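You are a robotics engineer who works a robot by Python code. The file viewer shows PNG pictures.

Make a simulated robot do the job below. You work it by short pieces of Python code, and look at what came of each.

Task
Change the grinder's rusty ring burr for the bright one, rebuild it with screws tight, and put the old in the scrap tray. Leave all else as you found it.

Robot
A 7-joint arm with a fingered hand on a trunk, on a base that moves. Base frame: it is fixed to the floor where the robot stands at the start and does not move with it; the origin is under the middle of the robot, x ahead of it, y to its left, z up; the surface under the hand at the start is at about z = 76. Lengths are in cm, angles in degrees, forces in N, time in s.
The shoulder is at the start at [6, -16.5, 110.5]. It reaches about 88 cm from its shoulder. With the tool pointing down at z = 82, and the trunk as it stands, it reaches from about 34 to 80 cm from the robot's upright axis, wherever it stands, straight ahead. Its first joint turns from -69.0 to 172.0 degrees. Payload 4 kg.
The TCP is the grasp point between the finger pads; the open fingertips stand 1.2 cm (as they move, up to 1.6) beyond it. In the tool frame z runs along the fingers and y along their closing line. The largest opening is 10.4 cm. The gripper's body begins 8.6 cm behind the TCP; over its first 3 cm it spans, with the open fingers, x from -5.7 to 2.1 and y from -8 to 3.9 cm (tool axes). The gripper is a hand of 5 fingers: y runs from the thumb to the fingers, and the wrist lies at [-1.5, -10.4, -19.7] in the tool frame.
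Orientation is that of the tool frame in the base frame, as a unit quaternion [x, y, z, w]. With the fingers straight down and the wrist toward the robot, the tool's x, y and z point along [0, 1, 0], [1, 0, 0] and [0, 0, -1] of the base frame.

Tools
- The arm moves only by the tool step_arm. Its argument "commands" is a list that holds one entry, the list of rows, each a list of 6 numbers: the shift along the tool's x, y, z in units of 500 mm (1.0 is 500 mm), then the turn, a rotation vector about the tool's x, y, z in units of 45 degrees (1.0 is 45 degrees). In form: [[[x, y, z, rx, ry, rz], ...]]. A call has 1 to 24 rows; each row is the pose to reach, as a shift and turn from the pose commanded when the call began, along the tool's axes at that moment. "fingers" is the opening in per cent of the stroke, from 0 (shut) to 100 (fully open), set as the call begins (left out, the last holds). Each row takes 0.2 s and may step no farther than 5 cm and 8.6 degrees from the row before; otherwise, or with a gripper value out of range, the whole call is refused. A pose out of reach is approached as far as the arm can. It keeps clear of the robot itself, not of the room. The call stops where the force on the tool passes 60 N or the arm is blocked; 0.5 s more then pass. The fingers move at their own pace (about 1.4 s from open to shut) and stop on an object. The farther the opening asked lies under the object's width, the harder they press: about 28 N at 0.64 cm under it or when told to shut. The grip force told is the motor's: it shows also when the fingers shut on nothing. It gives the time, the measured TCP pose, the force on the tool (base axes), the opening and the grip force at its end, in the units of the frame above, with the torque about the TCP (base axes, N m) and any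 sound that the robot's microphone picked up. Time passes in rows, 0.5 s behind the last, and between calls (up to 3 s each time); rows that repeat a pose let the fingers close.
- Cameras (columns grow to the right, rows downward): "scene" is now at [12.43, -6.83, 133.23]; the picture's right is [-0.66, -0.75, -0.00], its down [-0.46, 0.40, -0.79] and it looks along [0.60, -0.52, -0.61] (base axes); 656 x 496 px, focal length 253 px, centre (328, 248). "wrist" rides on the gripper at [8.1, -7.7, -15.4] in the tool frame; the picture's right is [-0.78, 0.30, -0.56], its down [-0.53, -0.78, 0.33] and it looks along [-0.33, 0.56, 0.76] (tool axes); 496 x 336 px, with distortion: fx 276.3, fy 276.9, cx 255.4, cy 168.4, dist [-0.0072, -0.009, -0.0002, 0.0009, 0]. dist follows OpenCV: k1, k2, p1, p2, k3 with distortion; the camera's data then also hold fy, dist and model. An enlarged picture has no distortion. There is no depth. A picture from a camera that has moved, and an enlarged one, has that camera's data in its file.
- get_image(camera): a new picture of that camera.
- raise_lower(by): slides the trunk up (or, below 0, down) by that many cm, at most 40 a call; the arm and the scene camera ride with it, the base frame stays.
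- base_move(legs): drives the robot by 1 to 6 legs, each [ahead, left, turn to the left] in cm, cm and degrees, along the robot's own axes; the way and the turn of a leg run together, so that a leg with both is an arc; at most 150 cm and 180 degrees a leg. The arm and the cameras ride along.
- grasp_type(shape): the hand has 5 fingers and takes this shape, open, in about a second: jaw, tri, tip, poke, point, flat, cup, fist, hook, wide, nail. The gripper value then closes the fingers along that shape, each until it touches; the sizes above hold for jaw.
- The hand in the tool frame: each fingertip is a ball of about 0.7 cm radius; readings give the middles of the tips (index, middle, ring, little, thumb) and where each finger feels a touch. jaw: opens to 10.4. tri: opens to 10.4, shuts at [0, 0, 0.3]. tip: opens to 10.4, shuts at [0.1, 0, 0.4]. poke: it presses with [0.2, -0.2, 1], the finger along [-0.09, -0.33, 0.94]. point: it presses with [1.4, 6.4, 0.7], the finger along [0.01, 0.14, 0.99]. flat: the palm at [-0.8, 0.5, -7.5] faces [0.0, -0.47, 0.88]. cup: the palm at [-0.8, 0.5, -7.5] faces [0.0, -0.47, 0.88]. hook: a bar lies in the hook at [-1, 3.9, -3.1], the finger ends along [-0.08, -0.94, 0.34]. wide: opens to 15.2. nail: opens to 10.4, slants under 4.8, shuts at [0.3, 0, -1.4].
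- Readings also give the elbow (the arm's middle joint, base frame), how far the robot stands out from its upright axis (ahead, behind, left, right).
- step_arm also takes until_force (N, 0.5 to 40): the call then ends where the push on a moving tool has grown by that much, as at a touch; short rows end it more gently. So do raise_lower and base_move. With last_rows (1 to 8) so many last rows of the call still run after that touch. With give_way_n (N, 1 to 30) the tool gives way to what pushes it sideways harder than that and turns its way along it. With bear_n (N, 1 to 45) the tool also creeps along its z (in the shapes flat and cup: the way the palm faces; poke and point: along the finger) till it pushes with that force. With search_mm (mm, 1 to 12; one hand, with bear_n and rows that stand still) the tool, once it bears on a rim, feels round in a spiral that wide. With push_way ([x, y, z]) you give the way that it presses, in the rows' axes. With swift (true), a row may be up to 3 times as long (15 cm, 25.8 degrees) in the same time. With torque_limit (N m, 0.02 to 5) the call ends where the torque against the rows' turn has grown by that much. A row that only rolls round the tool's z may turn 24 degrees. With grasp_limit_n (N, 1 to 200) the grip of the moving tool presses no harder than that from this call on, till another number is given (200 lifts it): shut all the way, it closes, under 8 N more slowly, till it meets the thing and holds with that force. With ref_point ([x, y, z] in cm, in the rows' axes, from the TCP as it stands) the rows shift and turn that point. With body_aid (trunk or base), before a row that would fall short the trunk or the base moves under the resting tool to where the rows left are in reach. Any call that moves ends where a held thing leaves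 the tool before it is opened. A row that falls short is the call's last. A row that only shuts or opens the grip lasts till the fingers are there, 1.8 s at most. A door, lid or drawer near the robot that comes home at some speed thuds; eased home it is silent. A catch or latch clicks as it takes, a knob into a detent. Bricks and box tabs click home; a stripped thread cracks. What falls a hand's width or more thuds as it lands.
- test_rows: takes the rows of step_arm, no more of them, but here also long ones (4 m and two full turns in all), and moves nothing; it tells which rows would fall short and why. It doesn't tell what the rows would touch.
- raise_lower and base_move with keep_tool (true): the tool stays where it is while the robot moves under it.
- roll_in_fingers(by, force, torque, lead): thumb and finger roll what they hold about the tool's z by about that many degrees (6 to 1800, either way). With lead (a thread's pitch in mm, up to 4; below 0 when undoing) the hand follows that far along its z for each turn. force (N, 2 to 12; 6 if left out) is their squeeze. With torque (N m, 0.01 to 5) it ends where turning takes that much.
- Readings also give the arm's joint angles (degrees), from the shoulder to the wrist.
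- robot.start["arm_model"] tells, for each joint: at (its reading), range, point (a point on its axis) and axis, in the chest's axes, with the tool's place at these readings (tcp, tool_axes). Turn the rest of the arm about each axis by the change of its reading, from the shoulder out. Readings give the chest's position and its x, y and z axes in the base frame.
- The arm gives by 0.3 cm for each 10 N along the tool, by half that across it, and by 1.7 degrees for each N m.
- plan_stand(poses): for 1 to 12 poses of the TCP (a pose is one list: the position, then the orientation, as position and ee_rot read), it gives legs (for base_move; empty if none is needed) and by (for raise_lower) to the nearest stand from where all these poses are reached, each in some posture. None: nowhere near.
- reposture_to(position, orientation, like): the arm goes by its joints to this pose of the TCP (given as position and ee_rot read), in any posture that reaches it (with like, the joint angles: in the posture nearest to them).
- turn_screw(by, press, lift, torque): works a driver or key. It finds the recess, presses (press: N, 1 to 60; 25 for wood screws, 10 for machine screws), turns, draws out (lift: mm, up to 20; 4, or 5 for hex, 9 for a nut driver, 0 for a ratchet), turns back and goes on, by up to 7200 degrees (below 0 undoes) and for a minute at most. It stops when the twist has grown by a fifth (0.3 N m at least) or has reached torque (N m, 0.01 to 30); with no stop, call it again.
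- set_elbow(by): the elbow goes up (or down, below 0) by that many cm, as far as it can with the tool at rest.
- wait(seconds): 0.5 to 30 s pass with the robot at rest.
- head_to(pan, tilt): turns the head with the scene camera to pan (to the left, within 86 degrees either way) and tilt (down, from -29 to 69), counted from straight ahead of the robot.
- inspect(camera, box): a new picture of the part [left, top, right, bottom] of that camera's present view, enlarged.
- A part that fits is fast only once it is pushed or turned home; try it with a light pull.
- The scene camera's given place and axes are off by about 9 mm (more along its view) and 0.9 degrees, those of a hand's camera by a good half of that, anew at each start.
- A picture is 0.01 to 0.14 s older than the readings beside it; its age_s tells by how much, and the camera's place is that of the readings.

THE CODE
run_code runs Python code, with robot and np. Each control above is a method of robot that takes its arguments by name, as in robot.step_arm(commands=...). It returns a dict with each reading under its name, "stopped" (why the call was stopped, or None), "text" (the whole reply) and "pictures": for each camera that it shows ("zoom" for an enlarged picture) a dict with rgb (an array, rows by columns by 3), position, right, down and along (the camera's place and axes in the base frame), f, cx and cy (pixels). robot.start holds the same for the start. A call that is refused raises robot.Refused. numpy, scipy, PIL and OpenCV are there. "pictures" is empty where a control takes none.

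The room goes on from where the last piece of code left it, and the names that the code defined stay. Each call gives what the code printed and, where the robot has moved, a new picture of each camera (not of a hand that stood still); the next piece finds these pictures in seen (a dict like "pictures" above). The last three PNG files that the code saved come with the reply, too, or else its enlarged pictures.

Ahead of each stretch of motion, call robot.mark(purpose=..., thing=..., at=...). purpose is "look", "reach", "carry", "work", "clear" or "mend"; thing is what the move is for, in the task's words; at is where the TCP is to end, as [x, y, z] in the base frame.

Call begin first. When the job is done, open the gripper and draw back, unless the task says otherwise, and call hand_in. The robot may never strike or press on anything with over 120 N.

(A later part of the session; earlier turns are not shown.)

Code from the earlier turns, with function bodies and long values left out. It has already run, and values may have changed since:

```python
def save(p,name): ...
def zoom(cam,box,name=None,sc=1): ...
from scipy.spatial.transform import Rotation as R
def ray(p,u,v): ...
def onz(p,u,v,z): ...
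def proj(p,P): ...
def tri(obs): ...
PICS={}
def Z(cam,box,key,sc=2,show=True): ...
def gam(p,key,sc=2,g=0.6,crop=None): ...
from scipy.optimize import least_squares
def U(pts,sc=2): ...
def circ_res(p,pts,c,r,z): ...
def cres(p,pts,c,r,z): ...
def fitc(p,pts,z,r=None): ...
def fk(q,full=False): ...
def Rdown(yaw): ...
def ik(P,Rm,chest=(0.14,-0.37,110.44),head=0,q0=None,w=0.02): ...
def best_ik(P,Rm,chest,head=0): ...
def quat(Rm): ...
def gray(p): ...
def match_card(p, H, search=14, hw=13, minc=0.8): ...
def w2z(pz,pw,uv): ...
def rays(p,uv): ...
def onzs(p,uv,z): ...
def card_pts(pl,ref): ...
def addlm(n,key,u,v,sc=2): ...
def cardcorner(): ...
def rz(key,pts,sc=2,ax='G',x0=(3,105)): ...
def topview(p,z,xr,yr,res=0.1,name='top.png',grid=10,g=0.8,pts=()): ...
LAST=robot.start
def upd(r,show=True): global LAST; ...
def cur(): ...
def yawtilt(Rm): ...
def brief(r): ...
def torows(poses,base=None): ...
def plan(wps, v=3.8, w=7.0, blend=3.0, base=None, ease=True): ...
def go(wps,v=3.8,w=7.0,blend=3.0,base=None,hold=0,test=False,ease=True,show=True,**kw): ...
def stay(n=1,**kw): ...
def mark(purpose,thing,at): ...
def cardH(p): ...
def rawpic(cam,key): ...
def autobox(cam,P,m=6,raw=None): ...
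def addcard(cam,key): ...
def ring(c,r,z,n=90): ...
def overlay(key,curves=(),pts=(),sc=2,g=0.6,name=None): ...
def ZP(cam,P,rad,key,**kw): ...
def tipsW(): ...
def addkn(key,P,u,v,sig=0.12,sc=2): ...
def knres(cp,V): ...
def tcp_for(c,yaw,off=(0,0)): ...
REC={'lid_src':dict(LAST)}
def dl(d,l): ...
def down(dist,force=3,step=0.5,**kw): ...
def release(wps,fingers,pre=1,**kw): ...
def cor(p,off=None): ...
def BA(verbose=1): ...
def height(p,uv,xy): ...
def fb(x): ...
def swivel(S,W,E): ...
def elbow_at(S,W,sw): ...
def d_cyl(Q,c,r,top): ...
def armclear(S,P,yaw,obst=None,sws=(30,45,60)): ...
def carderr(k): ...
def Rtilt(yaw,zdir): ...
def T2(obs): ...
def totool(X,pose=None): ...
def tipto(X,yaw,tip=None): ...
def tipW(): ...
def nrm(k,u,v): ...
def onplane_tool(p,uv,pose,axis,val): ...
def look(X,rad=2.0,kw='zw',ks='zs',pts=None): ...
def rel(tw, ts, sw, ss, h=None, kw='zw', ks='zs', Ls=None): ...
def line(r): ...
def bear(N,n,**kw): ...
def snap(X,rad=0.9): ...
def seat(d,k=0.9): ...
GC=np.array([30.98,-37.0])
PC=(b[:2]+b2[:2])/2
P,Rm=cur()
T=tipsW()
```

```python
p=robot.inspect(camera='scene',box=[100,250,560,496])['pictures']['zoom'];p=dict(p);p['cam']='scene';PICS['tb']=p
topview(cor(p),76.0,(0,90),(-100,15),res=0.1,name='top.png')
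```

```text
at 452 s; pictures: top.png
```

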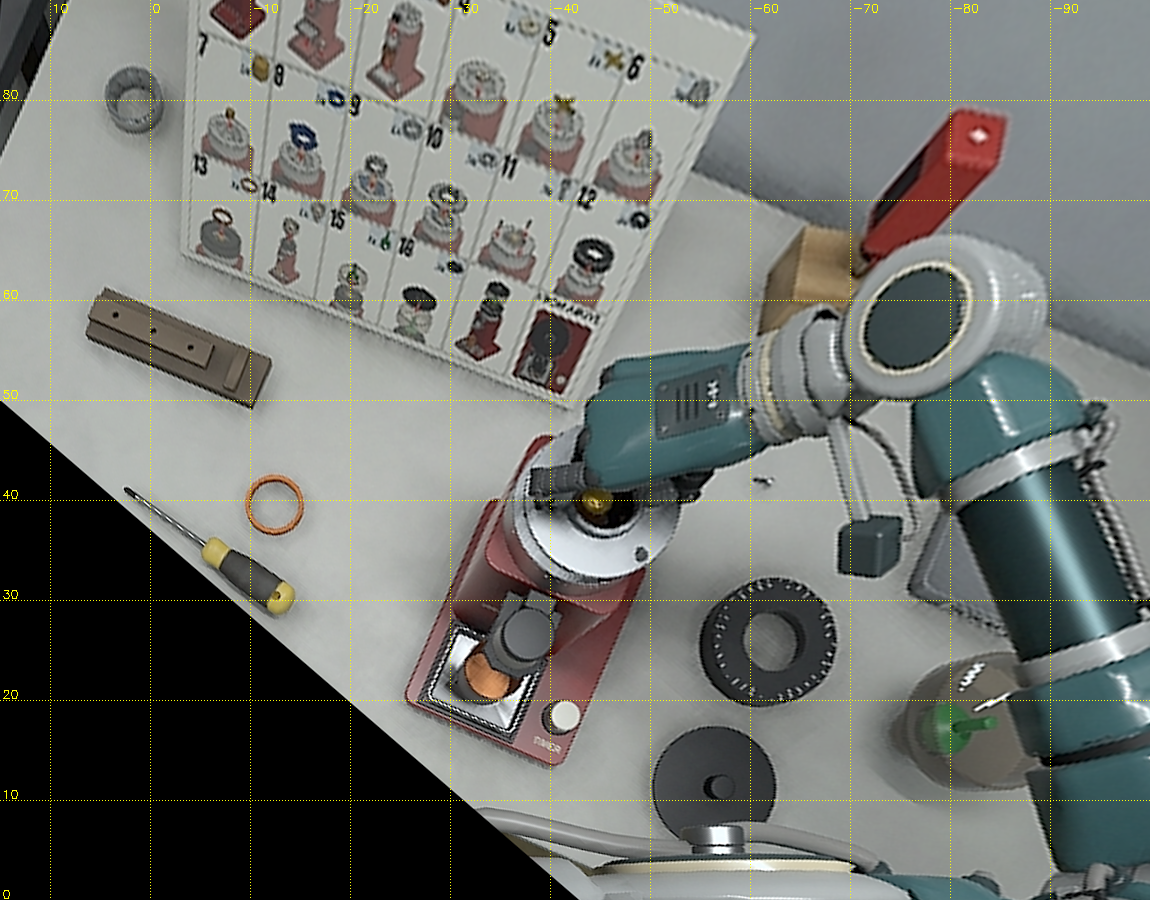

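```python
P,Rm=cur()
dst=tcp_for([22.4,-58.8,79.35],65,(-0.2,0))
w=[(P+[0,0,3.0],90),([26,-52,103],78),(dst+[0,0,12],65),(dst+[0,0,2.2],65)]
r=go(w,test=True,v=2.3,blend=2.5)
if 'every row' in r['text']:
    mark('carry','burr plate',dst)
    upd(robot.step_arm(commands=[torows([(P+[0,0,z],Rm) for z in (0.3,0.8,1.4,2.0,2.4)])]))
    if LAST['stopped'] is None and LAST['gripper_width']>5:
        go(w,v=2.3,blend=2.5)
    C=cur()[0]
    ZP('scene',np.array([23.5,-60,80]),9,'zs');overlay('zs',curves=[ring([25.1,-61.0],6.05,78.9),ring([25.1,-61.0],2.95,78.9)])
    ZP('wrist',np.array([23.5,-60,80]),9,'zw');overlay('zw',curves=[ring([25.1,-61.0],6.05,78.9),ring([25.1,-61.0],2.95,78.9)])
    ZP('scene',np.array([*GC[:2],99.5]),6.5,'zg');overlay('zg')
```

```text
20 rows: every row is in reach
fingertips at the last pose, as now bent (base frame): [[23.7, -55.9, 82.5], [23.0, -59.4, 87.4], [24.5, -60.3, 88.1], [25.3, -60.8, 88.5], [21.0, -61.7, 82.6]]
t 453.5 P [30.71, -37.62, 103.38] yaw/tilt (np.float64(90.11), array([-0.11, -0.34])) F [-0.7, -0.3, -0.9] T [-0.02, -0.03, -0.03] w 5.26 ff 10.3 stop None
   tips [[0.02, 3.14, -1.0], [-0.9, -0.31, -5.89], [-2.57, -0.51, -6.58], [-3.59, -0.54, -6.97], [0.0, -3.2, -1.08]] q [-6.3, 62.8, -6.2, 111.2, 95.0, -76.2, -73.3] elb [1.72, -57.88, 125.13] chest [-4.32, -11.6, 140.81]
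    {'touch': [[0.06, 2.88, -0.39], None, None, None, [-0.17, -2.78, -0.32]], "joints allow a turn about the tool's z of": [190.0, -150.0]}
t 458.2 P [22.25, -58.68, 81.45] yaw/tilt (np.float64(65.18), array([0.1 , 0.45])) F [-0.2, 0.0, -1.0] T [0.01, 0.01, 0.04] w 5.28 ff 10.3 stop None
   tips [[0.02, 3.14, -1.0], [-0.9, -0.31, -5.89], [-2.61, -0.51, -6.6], [-3.59, -0.54, -6.97], [-0.01, -3.13, -1.2]] q [-15.9, 46.2, 8.8, 58.2, 95.8, -71.3, -114.3] elb [-2.81, -52.39, 117.89] chest [-4.58, -11.61, 140.94]
    {'touch': [[-0.05, 2.96, -0.43], None, None, None, [-0.05, -2.75, -0.34]], "joints allow a turn about the tool's z of": [320.0, -90.0]}
at 458 s; pictures: scene, wrist, zs.png, zw.png, zg.png
```

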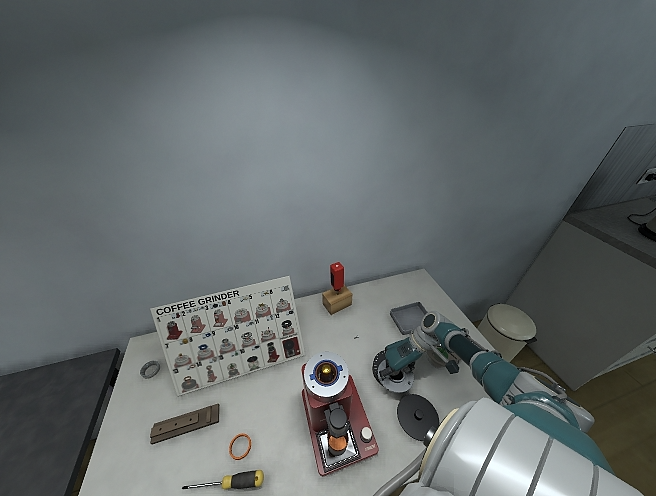

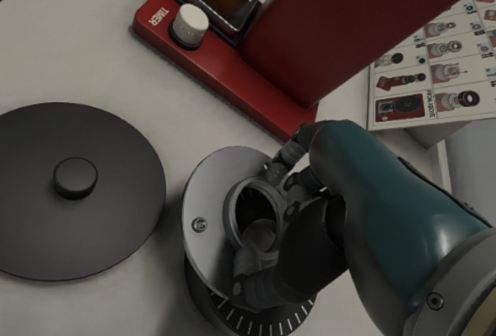

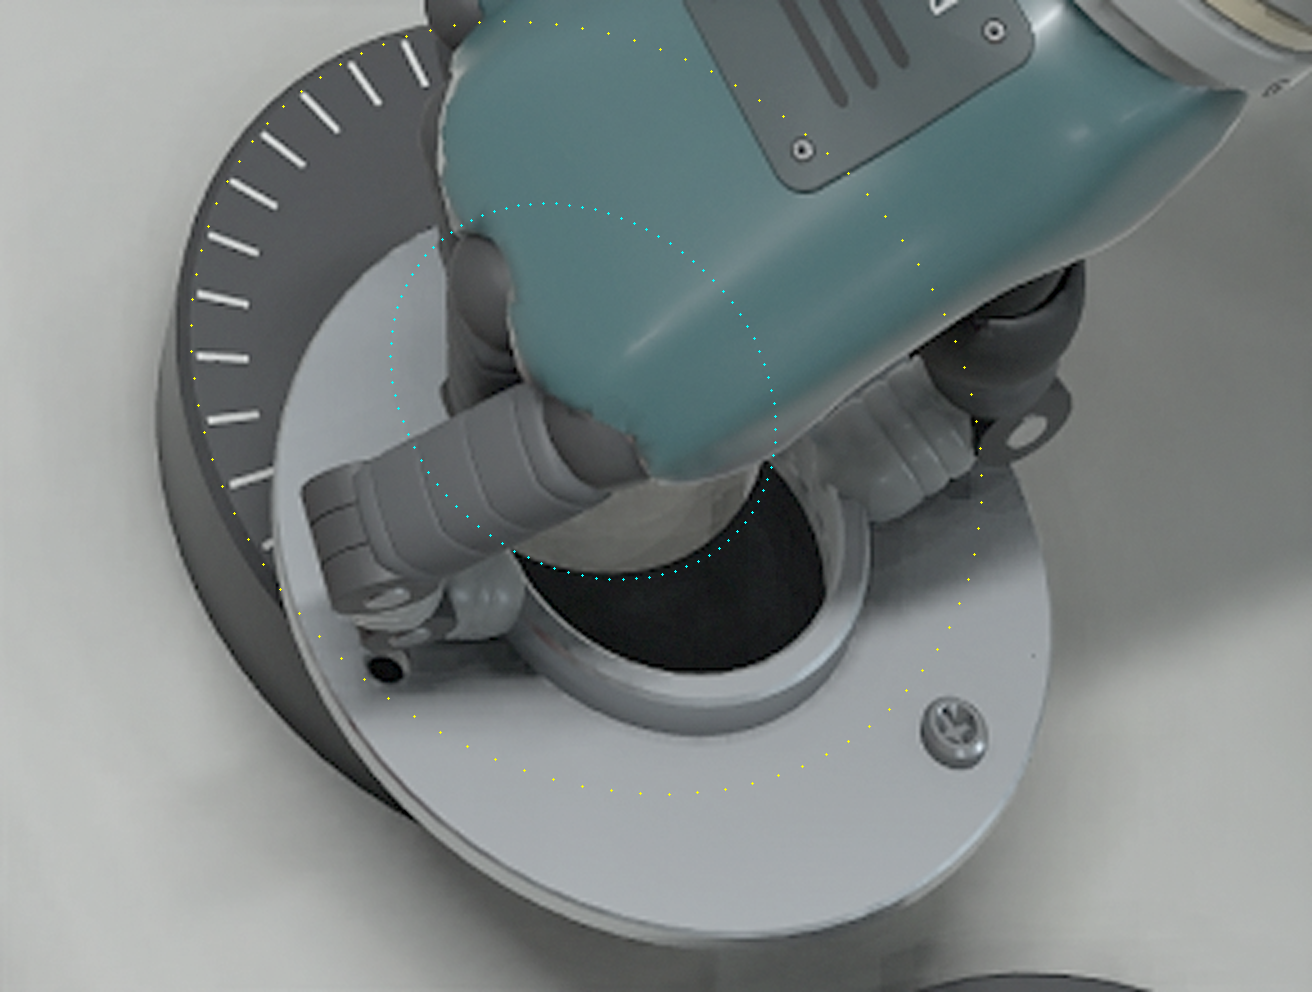

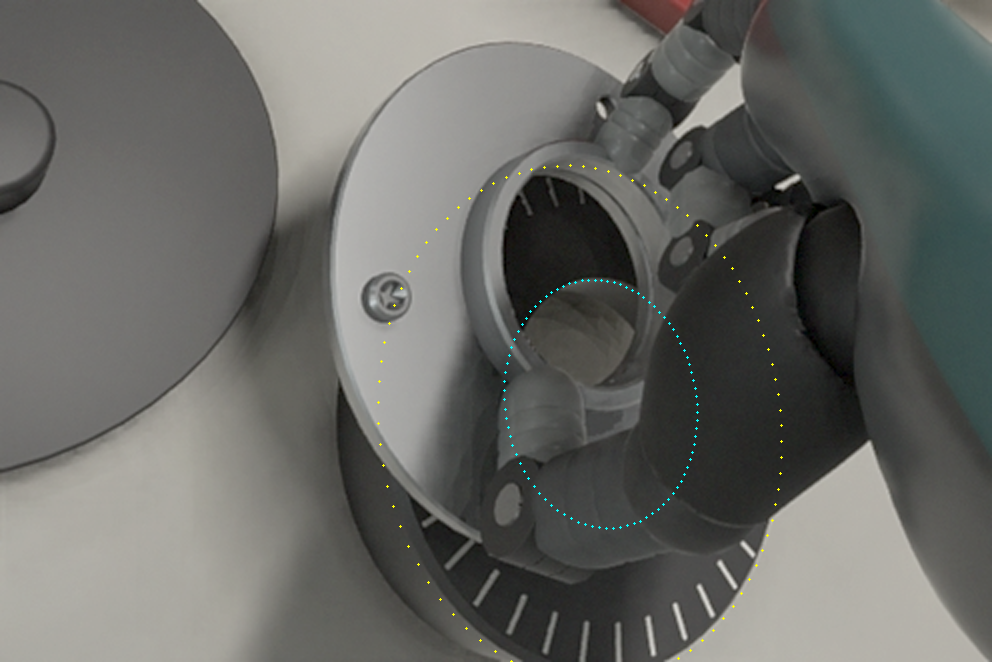

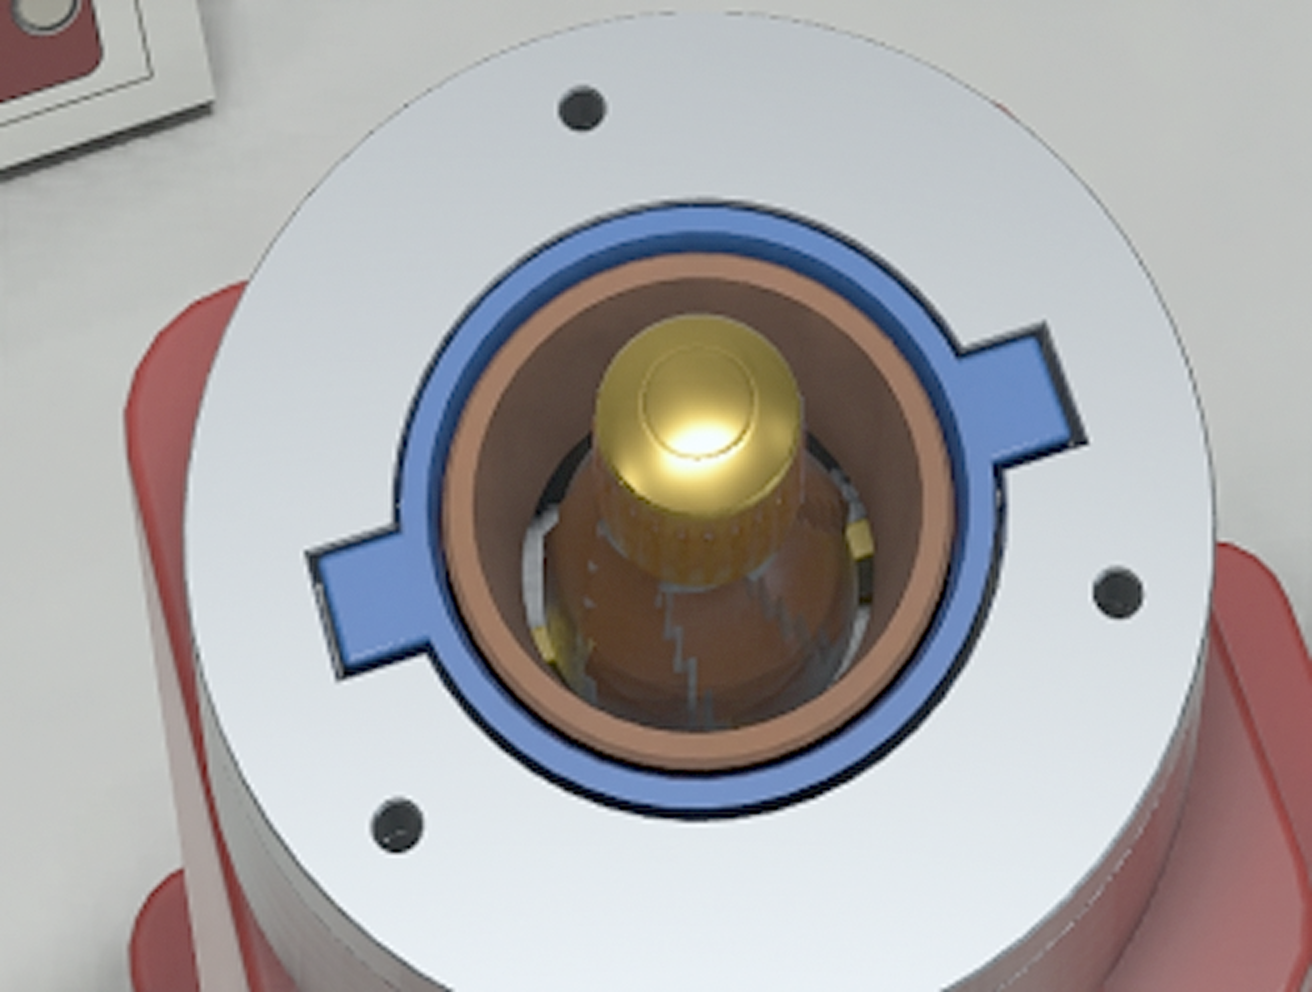

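```python
PICS['zg0']=PICS['zg']
s2,e=T2([('zs',956,722),('zw',393,297)]);print('s2 head',s2,e[0])
ho3,e=T2([('zs',386,668),('zw',606,107)]);print('hole3',ho3,e[0])
pc=cor(PICS['zs']);pw=cor(PICS['zw'])
pl=U([(275,470),(300,350),(380,258),(290,620),(360,752),(470,855),(600,915),(740,934),(880,912),(985,835),(1040,720),(1050,610),(1020,490)])
for z in (81.2,81.5): print('plate',fitc(pc,pl,z))
print('plate w',fitc(pw,U([(333,250),(352,150),(410,75),(510,42),(590,68),(345,350),(390,450),(450,510)]),81.45))
print('collar',fitc(pc,U([(178,330),(195,210),(250,110),(330,48),(400,26),(200,470),(250,570)]),78.9))
print('collar w',fitc(pw,U([(412,510),(450,590),(510,650),(770,540),(740,610),(690,655)]),78.9))
```

```text
s2 head [ 17.9  -59.45  82.3 ] 0.01595292401924274
hole3 [ 23.91 -54.28  81.37] 0.035528522851455566
plate (array([ 22.47, -58.81,   5.62]), np.float64(0.08823461422450178))
plate (array([ 22.42, -58.66,   5.6 ]), np.float64(0.08791254715623852))
plate w (array([ 22.37, -58.52,   5.41]), np.float64(0.08247118702496642))
collar (array([ 25.24, -60.96,   6.18]), np.float64(0.042924228161802865))
collar w (array([ 25.38, -61.24,   5.86]), np.float64(0.03491269717425892))
at 458 s; pictures: none, as the robot has not moved
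```

```python
P,Rm=cur()
ps=[(P-[0,0,z],Rm) for z in (0.5,1.0,1.35,1.6,1.85,2.05,2.25,2.45,2.65,2.85)]
upd(robot.step_arm(commands=[torows(ps)],until_force=3.5))
REC['pl_dst']=LAST
T=tipsW();print(T[[0,4]])
ZP('scene',np.array([23,-59.5,79.5]),8,'zs');overlay('zs')
ZP('wrist',np.array([23,-59.5,79.5]),8,'zw');overlay('zw')
```

```text
t 460.5 P [22.33, -58.55, 79.16] yaw/tilt (np.float64(65.18), array([0.23, 0.53])) F [-0.5, -0.2, 1.0] T [0.07, -0.11, 0.0] w 5.26 ff 9.8 stop stopped in row 9: the force on the tool changed by as much as was asked; the commanded pose now lies on the row's line, as far along as the tool got
   tips [[-0.06, 3.24, -1.08], [-0.9, -0.31, -5.89], [-2.61, -0.51, -6.6], [-3.59, -0.54, -6.97], [-0.02, -3.23, -1.24]] q [-11.6, 44.3, 7.0, 51.6, 94.8, -71.4, -118.5] elb [-1.34, -51.48, 116.98] chest [-4.59, -11.58, 140.93]
    {'touch': [[0.0, 2.87, -0.38], None, None, None, [-0.1, -2.84, -0.43]], "joints allow a turn about the tool's z of": [320.0, -80.0], 'stopped in row 9': "the force on the tool changed by as much as was asked; the commanded pose now lies on the row's line, as far along as the tool got"}
[[ 23.74 -55.64  80.27]
 [ 20.99 -61.5   80.37]]
at 461 s; pictures: scene, wrist, zs.png, zw.png
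```

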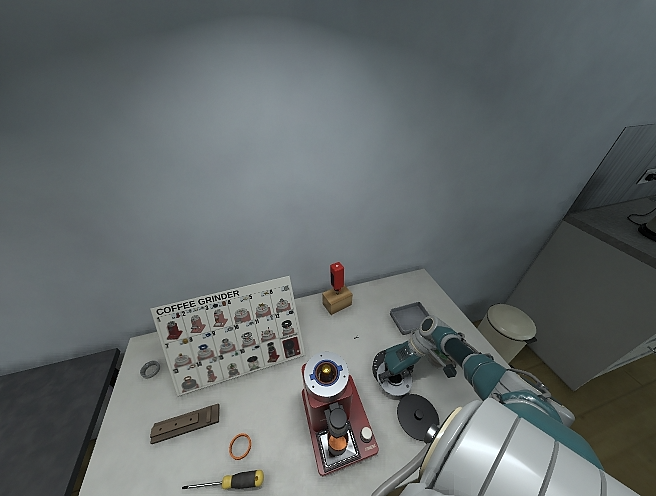

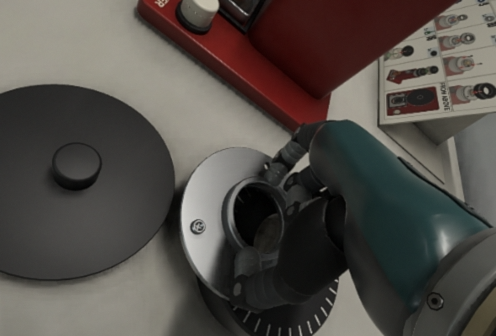

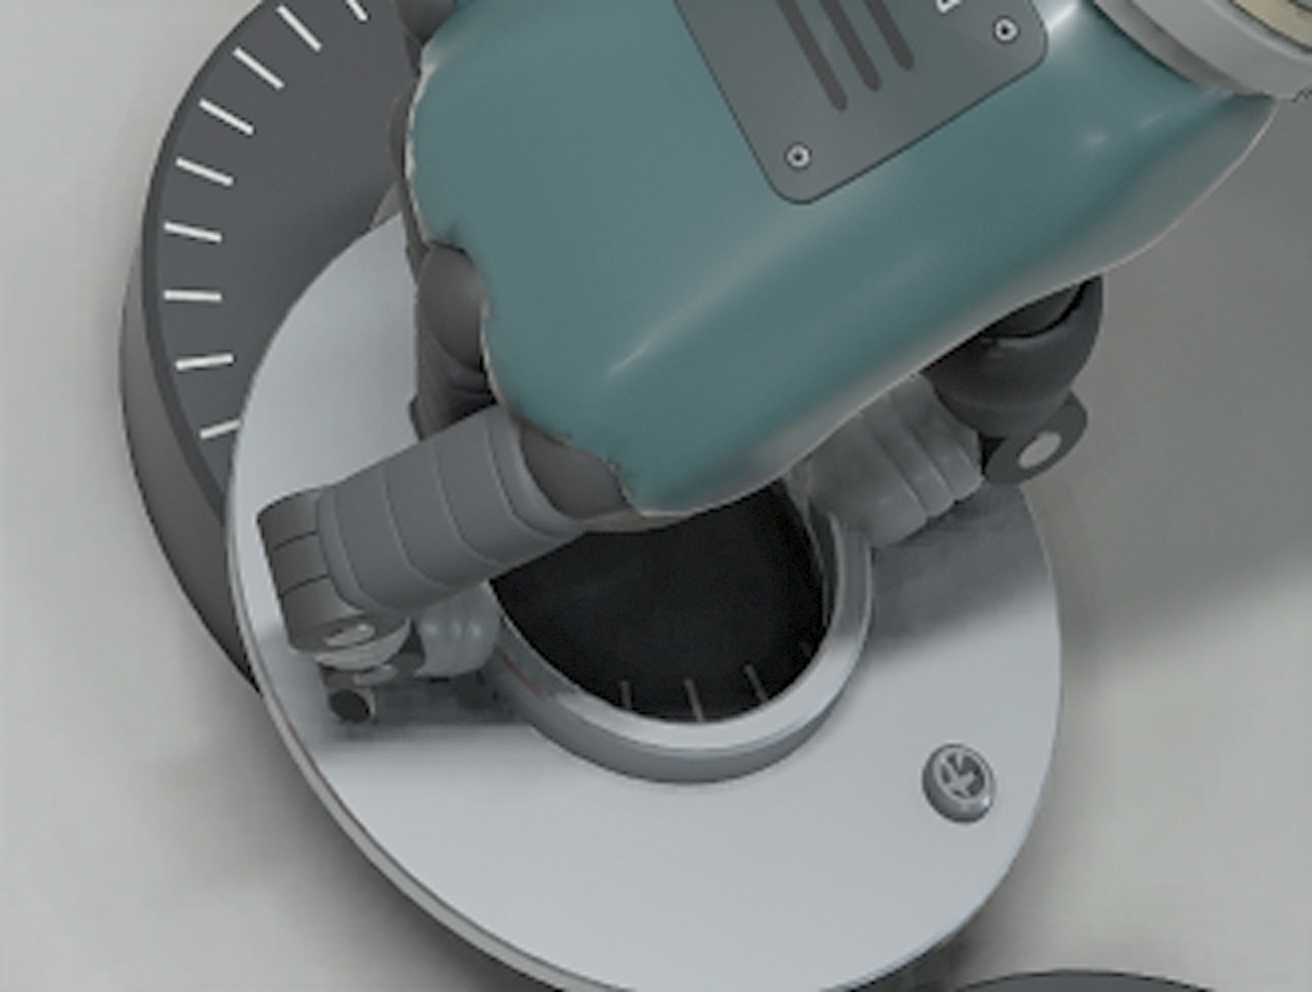

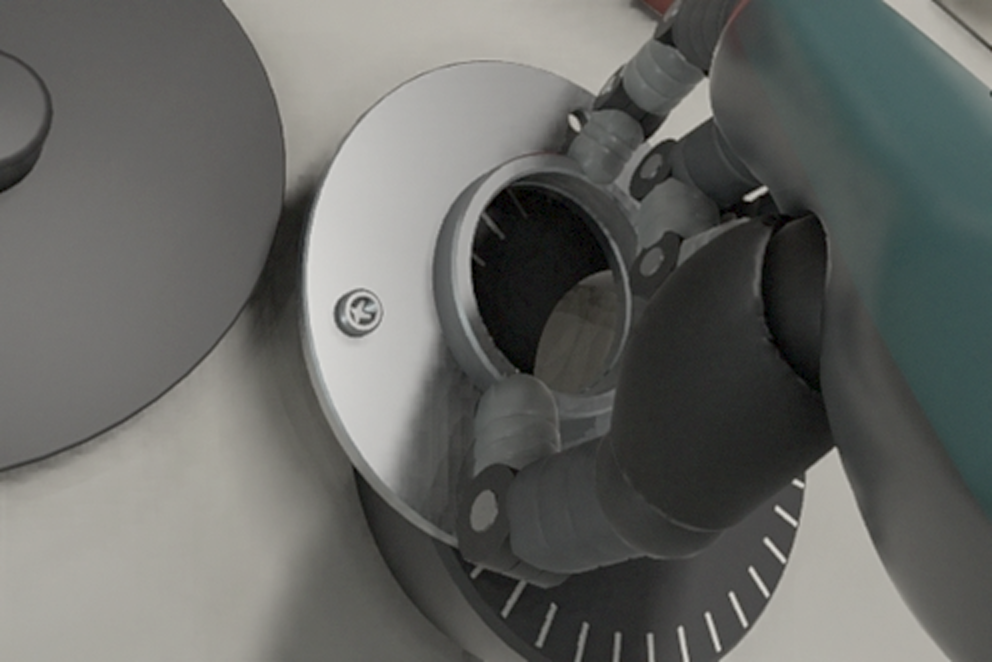

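```python
ZP('scene',np.array([*GC[:2],99.5]),3.9,'zg1');overlay('zg1')
Z('scene',[180,325,225,360],'c1',show=False);overlay('c1',g=0.8)
Z('scene',[205,315,260,355],'c2',show=False);overlay('c2',g=0.8)
```

```text
at 461 s; pictures: zg1.png, c1.png, c2.png
```

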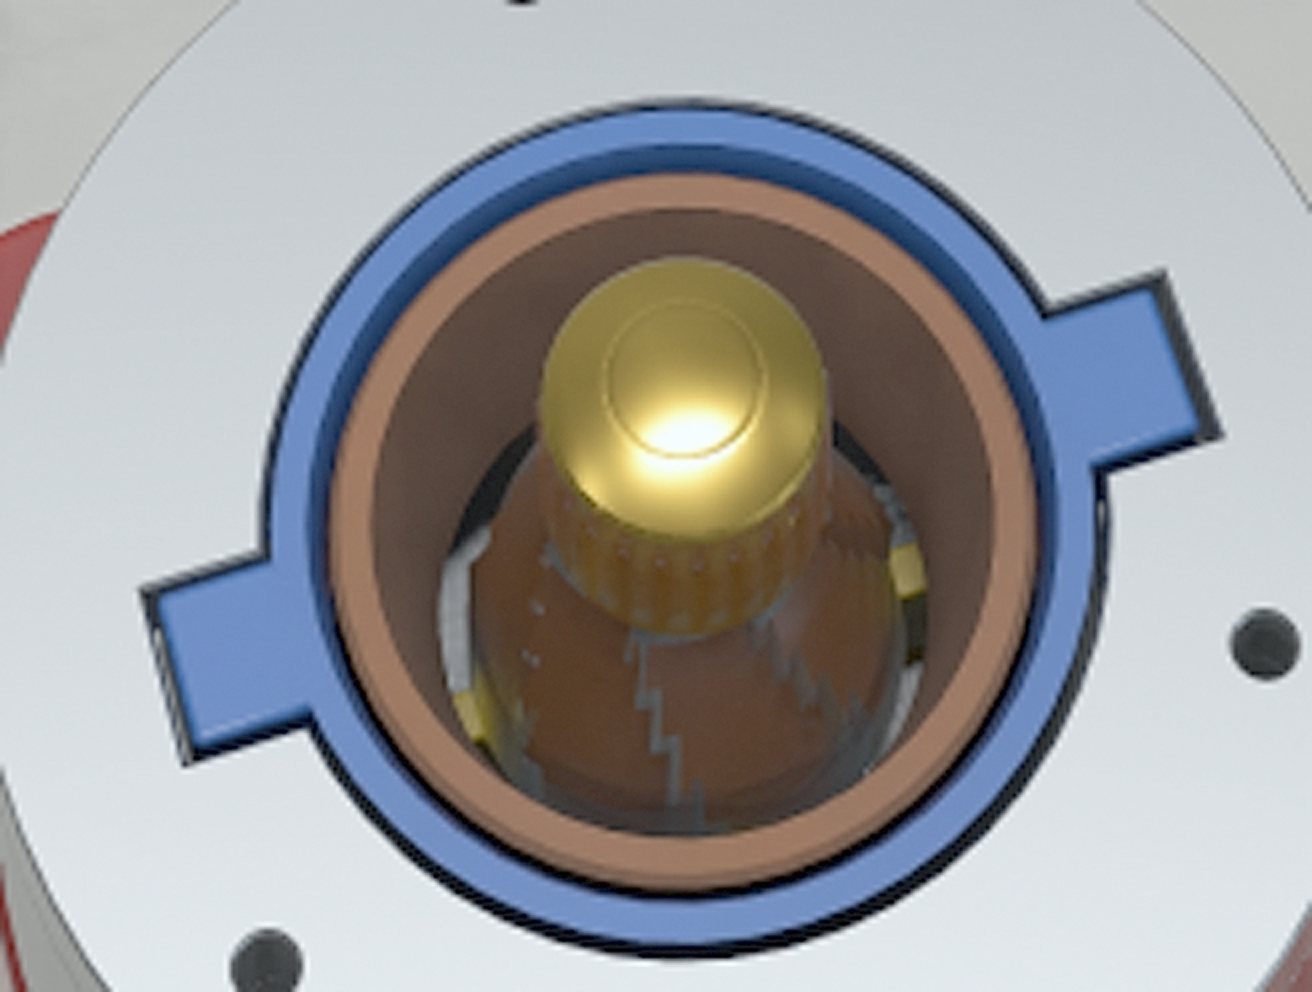

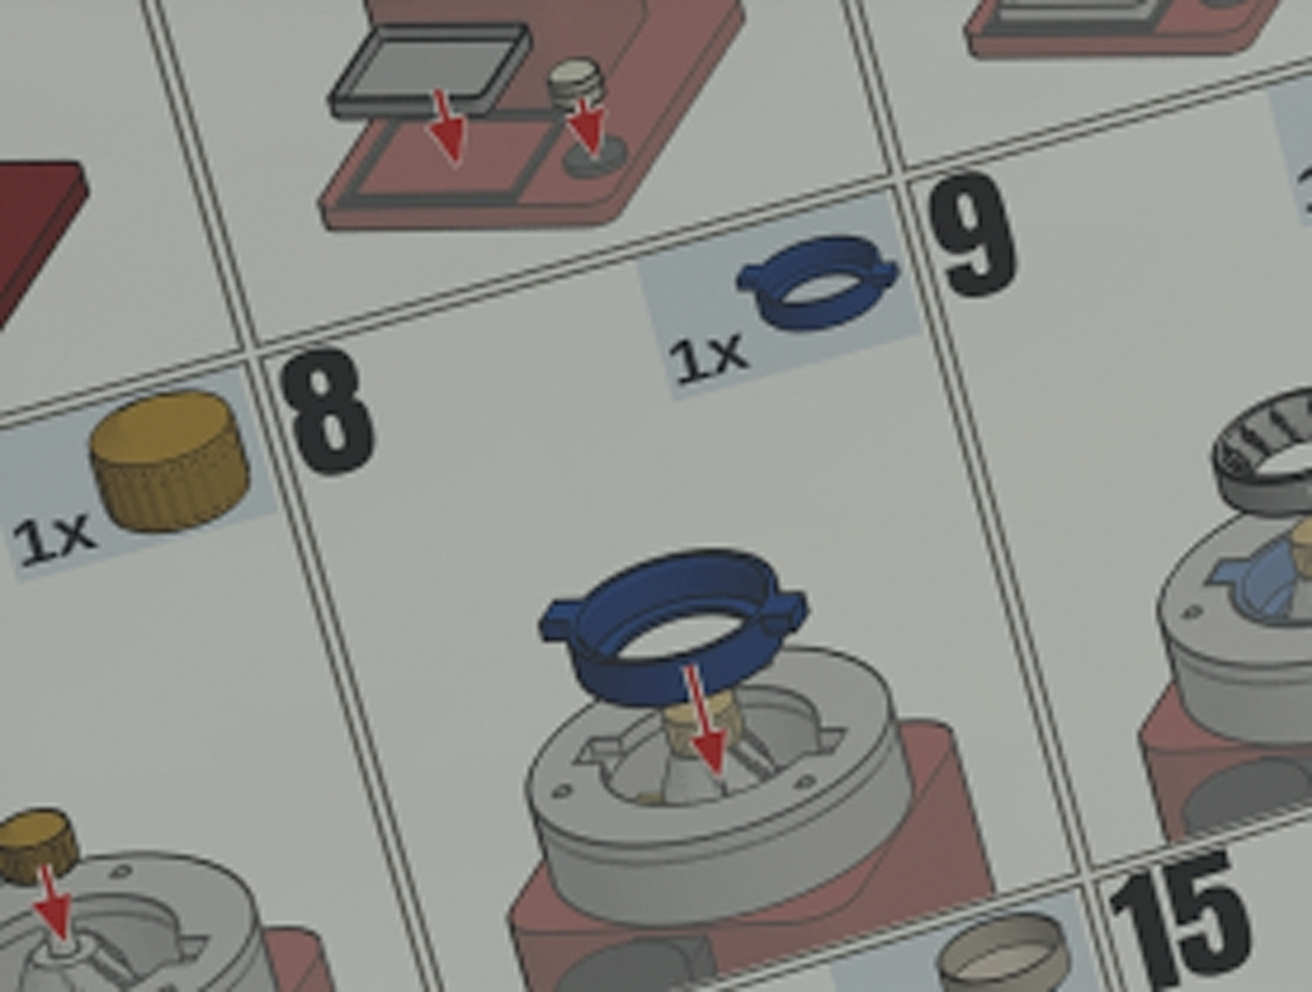

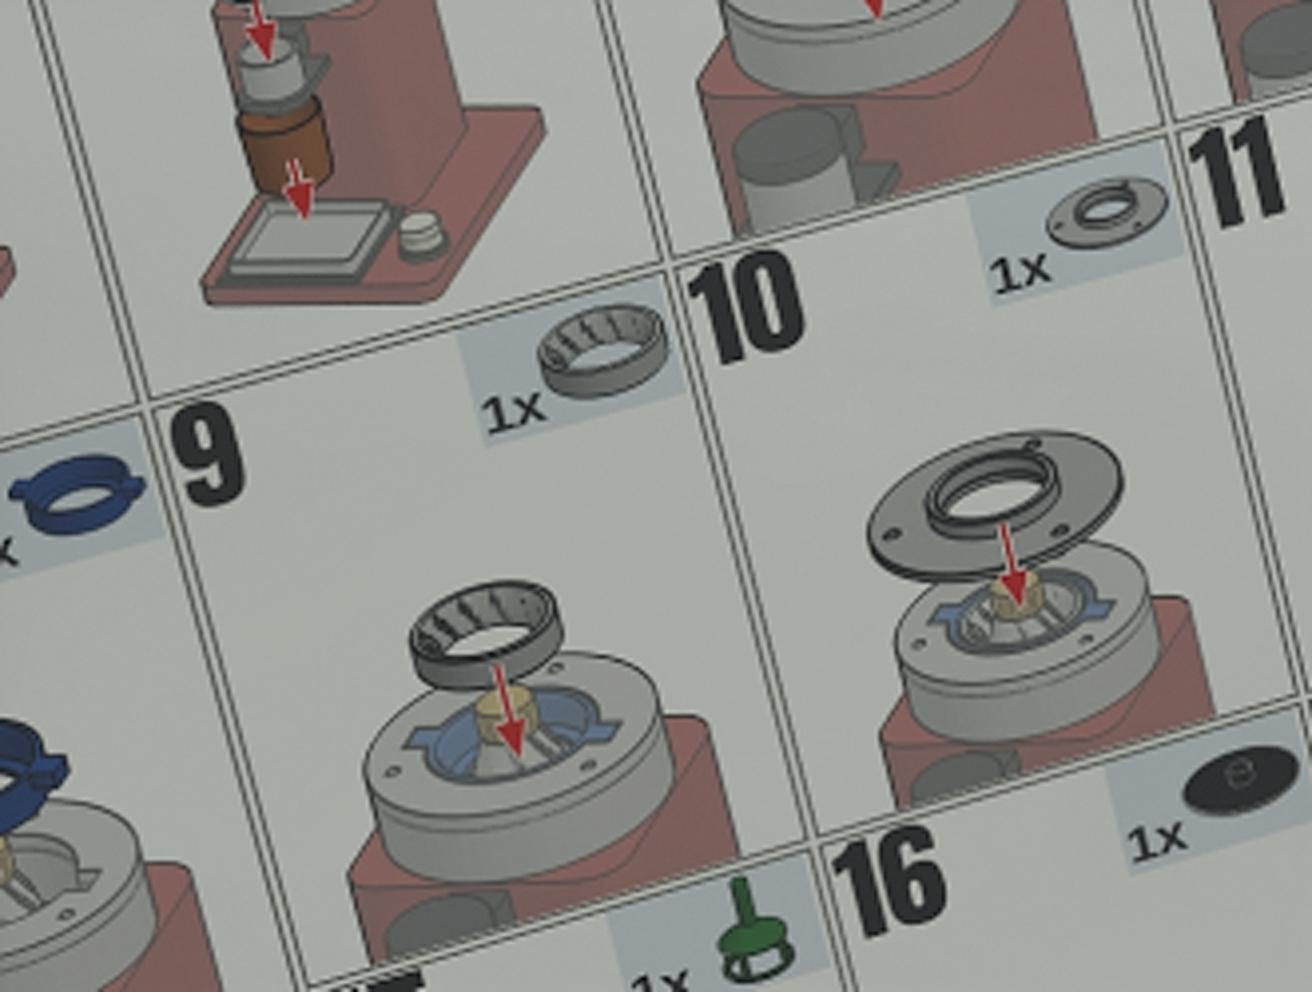

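```python
p0=cor(PICS['zg0']);p1=cor(PICS['zg1'])
ZH=99.55
print('housing',fitc(p0,U([(185,540),(200,400),(246,282),(330,175),(450,80),(580,27),(700,12),(850,35),(1000,108),(1120,230),(1190,370),(1216,520),(1195,690),(1130,840),(1040,945),(205,690),(270,835),(380,960)]),ZH))
HH=onzs(p0,U([(582,108),(1118,592),(397,826)]),ZH);print('holes',HH,HH.mean(0),np.degrees(np.arctan2(*(HH-HH.mean(0))[:,[1,0]].T)),np.linalg.norm(HH-HH.mean(0),axis=1))
print('hole dia',np.linalg.norm(np.diff(onzs(p1,U([(230,966),(303,966)]),ZH),axis=0)))
print('pocket',fitc(p1,U([(262,520),(290,370),(380,220),(520,125),(685,97),(850,125),(990,225),(1112,530),(1085,690),(990,835),(850,930),(688,960),(520,930),(380,830)]),ZH))
print('carrier out',fitc(p1,U([(272,520),(685,109),(1094,520),(688,942)]),ZH))
print('carrier in',fitc(p1,U([(307,520),(685,145),(1058,520),(688,898)]),ZH))
print('burr out',fitc(p1,U([(331,520),(685,172),(1036,520),(688,873)]),ZH))
print('burr in',fitc(p1,U([(372,520),(685,209),(994,520),(688,838)]),ZH))
print('tabs',onzs(p1,U([(176,672),(1178,358)]),ZH))
P,Rm=cur()
mark('clear','burr plate',P+[0,0,5])
upd(robot.step_arm(commands=[torows([(P+[0,0,z],Rm) for z in (0.25,0.8,1.8,3.4,5.0)])],fingers=59))
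ZP('scene',np.array([23,-59.5,79.5]),8,'zs');overlay('zs')
ZP('wrist',np.array([23,-59.5,79.5]),8,'zw');overlay('zw')
```

```text
housing (array([ 30.76, -36.85,   5.61]), np.float64(0.02520706391363555))
holes [[ 35.04 -38.73  99.55]
 [ 27.13 -39.63  99.55]
 [ 30.31 -32.32  99.55]] [ 30.83 -36.89  99.55] [ -23.55 -143.48   96.43] [4.6  4.6  4.61]
hole dia 0.5474071373247973
pocket (array([ 30.82, -36.91,   3.35]), np.float64(0.020827446698657624))
carrier out (array([ 30.85, -36.89,   3.21]), np.float64(0.0008350204568631876))
carrier in (array([ 30.85, -36.89,   2.92]), np.float64(0.014261239948172003))
burr out (array([ 30.83, -36.89,   2.73]), np.float64(0.02502289900884083))
burr in (array([ 30.82, -36.87,   2.43]), np.float64(0.002024242175059318))
tabs [[ 32.46 -33.13  99.55]
 [ 29.18 -40.64  99.55]]
t 462.0 P [22.21, -58.86, 84.24] yaw/tilt (np.float64(65.04), array([-0.04,  0.36])) F [-0.4, 0.8, -1.1] T [0.06, -0.01, 0.02] w 6.13 ff 0.1 stop None
   tips [[-0.01, 3.65, -0.44], [-0.9, -0.31, -5.89], [-2.61, -0.51, -6.6], [-3.59, -0.54, -6.97], [-0.12, -3.68, -0.38]] q [-20.6, 48.1, 12.4, 64.9, 96.6, -72.1, -110.1] elb [-4.65, -53.22, 119.24] chest [-4.6, -11.61, 140.94]
    {'touch': [None, None, None, None, [-0.47, -3.69, 0.47]], "joints allow a turn about the tool's z of": [330.0, -100.0]}
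at 462 s; pictures: scene, wrist, zs.png, zw.png
```

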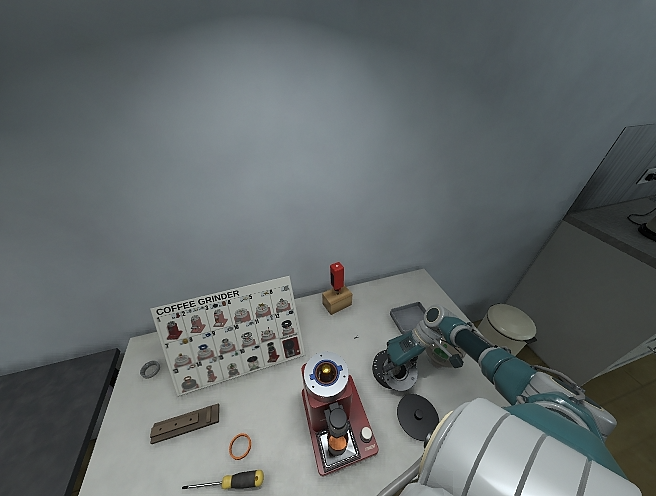

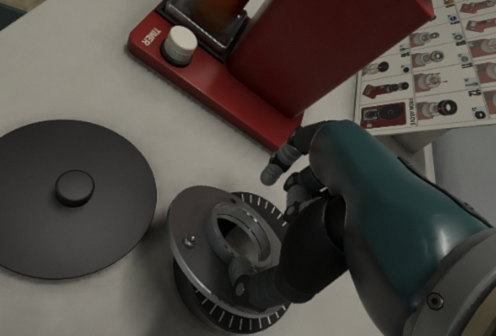

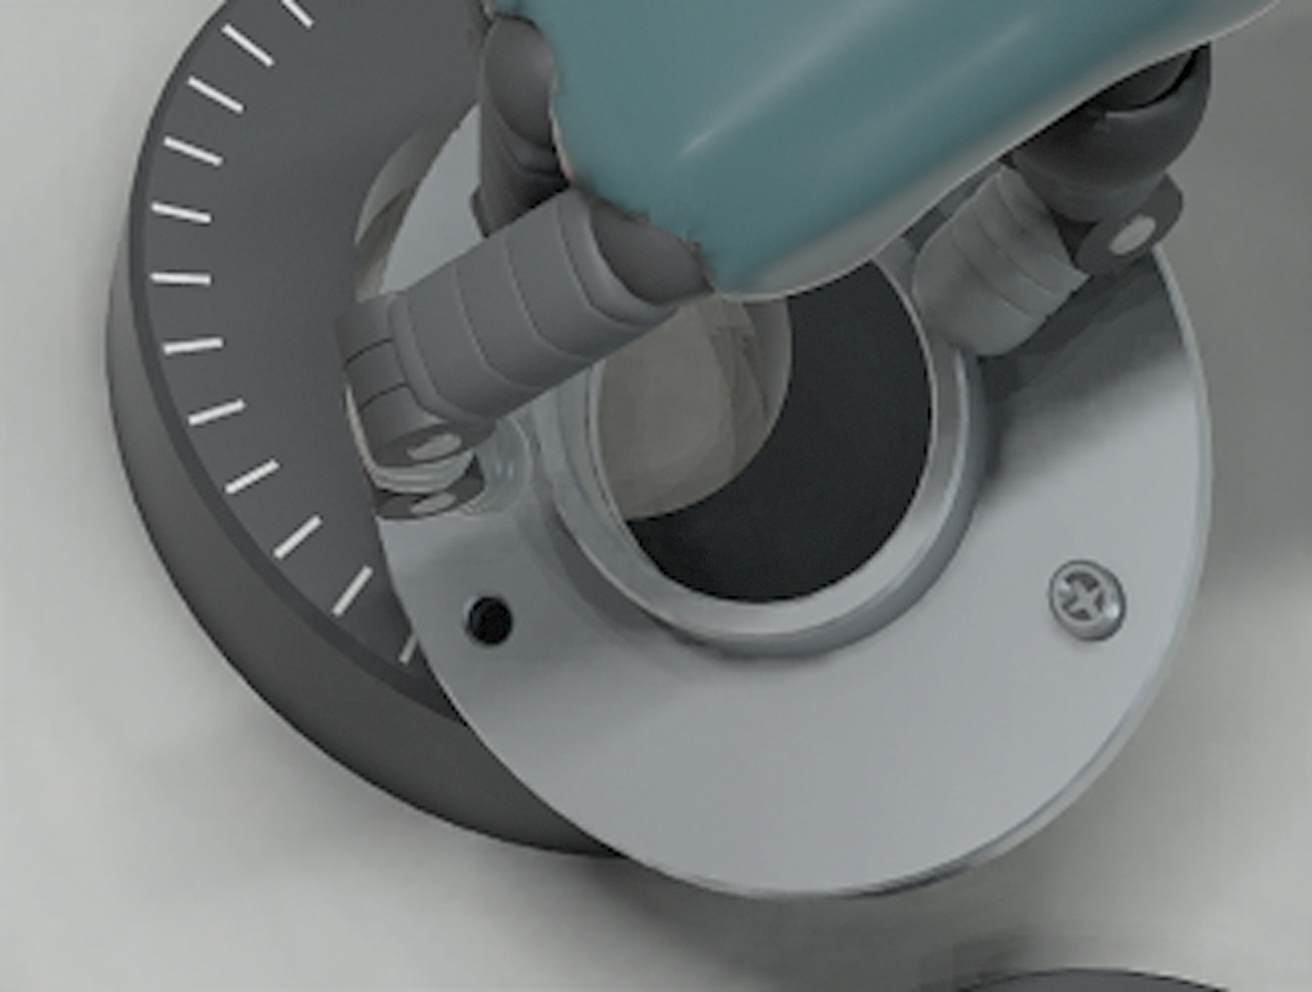

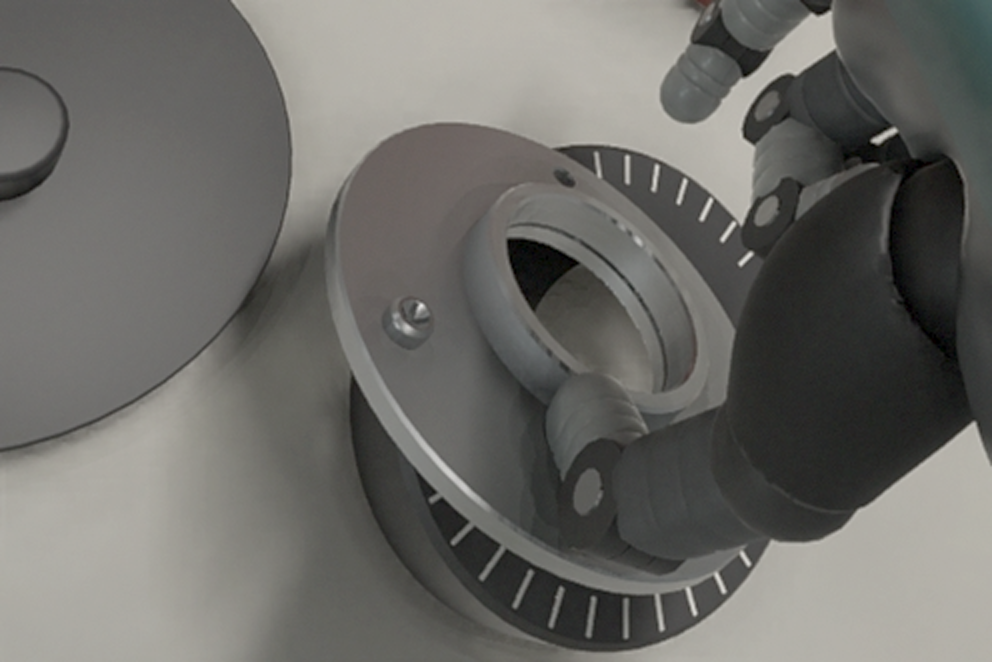

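```python
T=tipsW()
ZP('scene',T[4]-[0,0,0.6],2.2,'zs');overlay('zs')
ZP('wrist',T[4]-[0,0,0.6],2.2,'zw');overlay('zw')
P,Rm=cur();print(P+Rm@np.array(LAST['touch'][4]))
```

```text
[ 21.08 -62.4   83.75]
at 462 s; pictures: zs.png, zw.png
```

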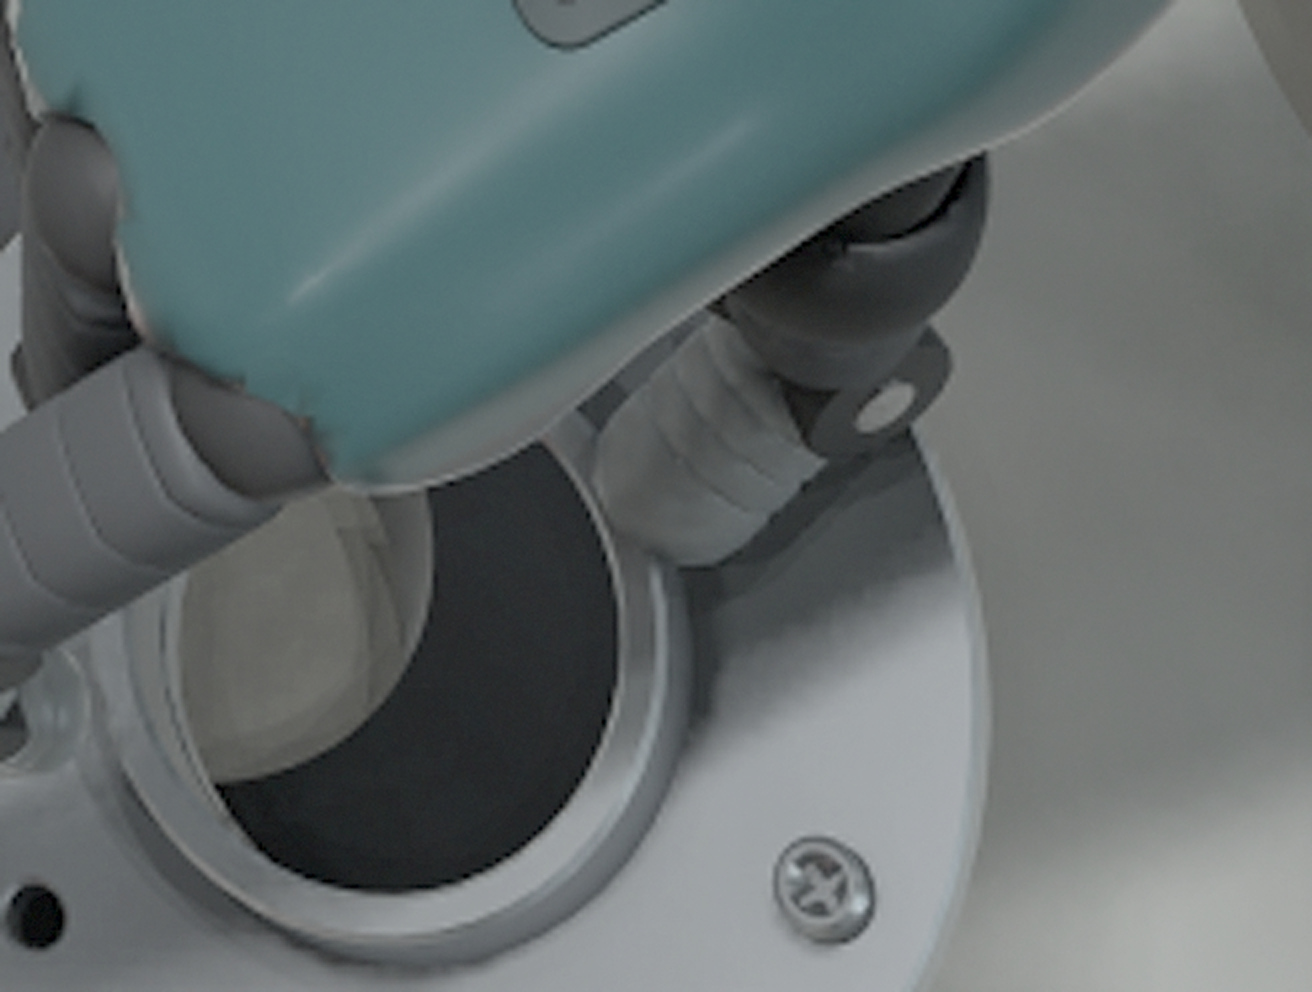

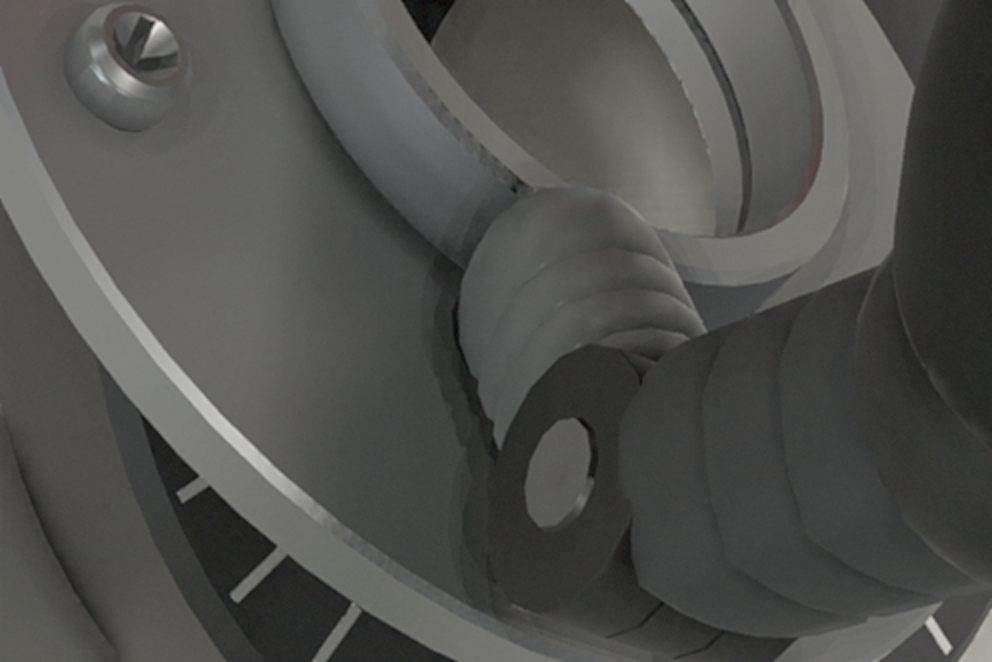

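```python
ZP('scene',np.array([23,-59.5,79.5]),8,'zs');ZP('wrist',np.array([23,-59.5,79.5]),8,'zw')
s2,e=T2([('zs',1083,596),('zw',415,313)]);print('s2 head',s2,e[0])
ho3,e=T2([('zs',489,620),('zw',565,177)]);print('hole3',ho3,e[0])
def fitplate(obs,x0):
    # obs: (key,pts,r,h); x = centre of the plate's top, tilt rotvec x,y
    def f(x):
        Rp=R.from_rotvec([x[3],x[4],0]).as_matrix();n=Rp[:,2];res=[]
        for k,pts,r,h in obs:
            o,d=rays(cor(PICS[k]),U(pts));c=x[:3]+n*h
            Q=o+d*(((c-o)@n)/(d@n))[:,None];res+=list(np.linalg.norm(Q-c,axis=1)-r)
        return res
    s=least_squares(f,x0,loss='soft_l1',f_scale=0.05);Rp=R.from_rotvec([s.x[3],s.x[4],0]).as_matrix()
    return s.x,Rp[:,2],np.std(s.fun)
x,n,sd=fitplate([('zs',[(386,540),(430,670),(520,780),(650,865),(800,892),(950,862),(1080,770),(1165,640),(1200,480),(1180,310),(400,230),(440,150)],5.55,0),
 ('zw',[(338,240),(355,170),(440,124),(540,147),(360,330),(420,445),(500,520),(620,578)],5.55,0),('zs',[(930,410),(900,520),(840,580),(760,602),(680,580),(620,510)],2.4,1.0)],[22,-59,82,-0.4,0.1])
print(x,n,np.degrees(np.arccos(n[2])),sd)
dn=np.array([n[0],n[1],0]);dn/=np.linalg.norm(dn);low=x[:3]+5.6*(dn*n[2]-np.array([0,0,np.hypot(n[0],n[1])]))-0.45*n;print('lowest edge',low)
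```

```text
s2 head [ 17.71 -60.25  84.07] 0.025183181612863967
hole3 [ 23.17 -56.25  79.92] 0.02658753572940806
[ 21.97 -60.02  82.29  -0.51   0.23] [0.22 0.49 0.85] 32.247703636169135 0.06749541776780292
lowest edge [ 23.79 -55.91  78.92]
at 462 s; pictures: 614_zoom.png, 616_zoom.png
```

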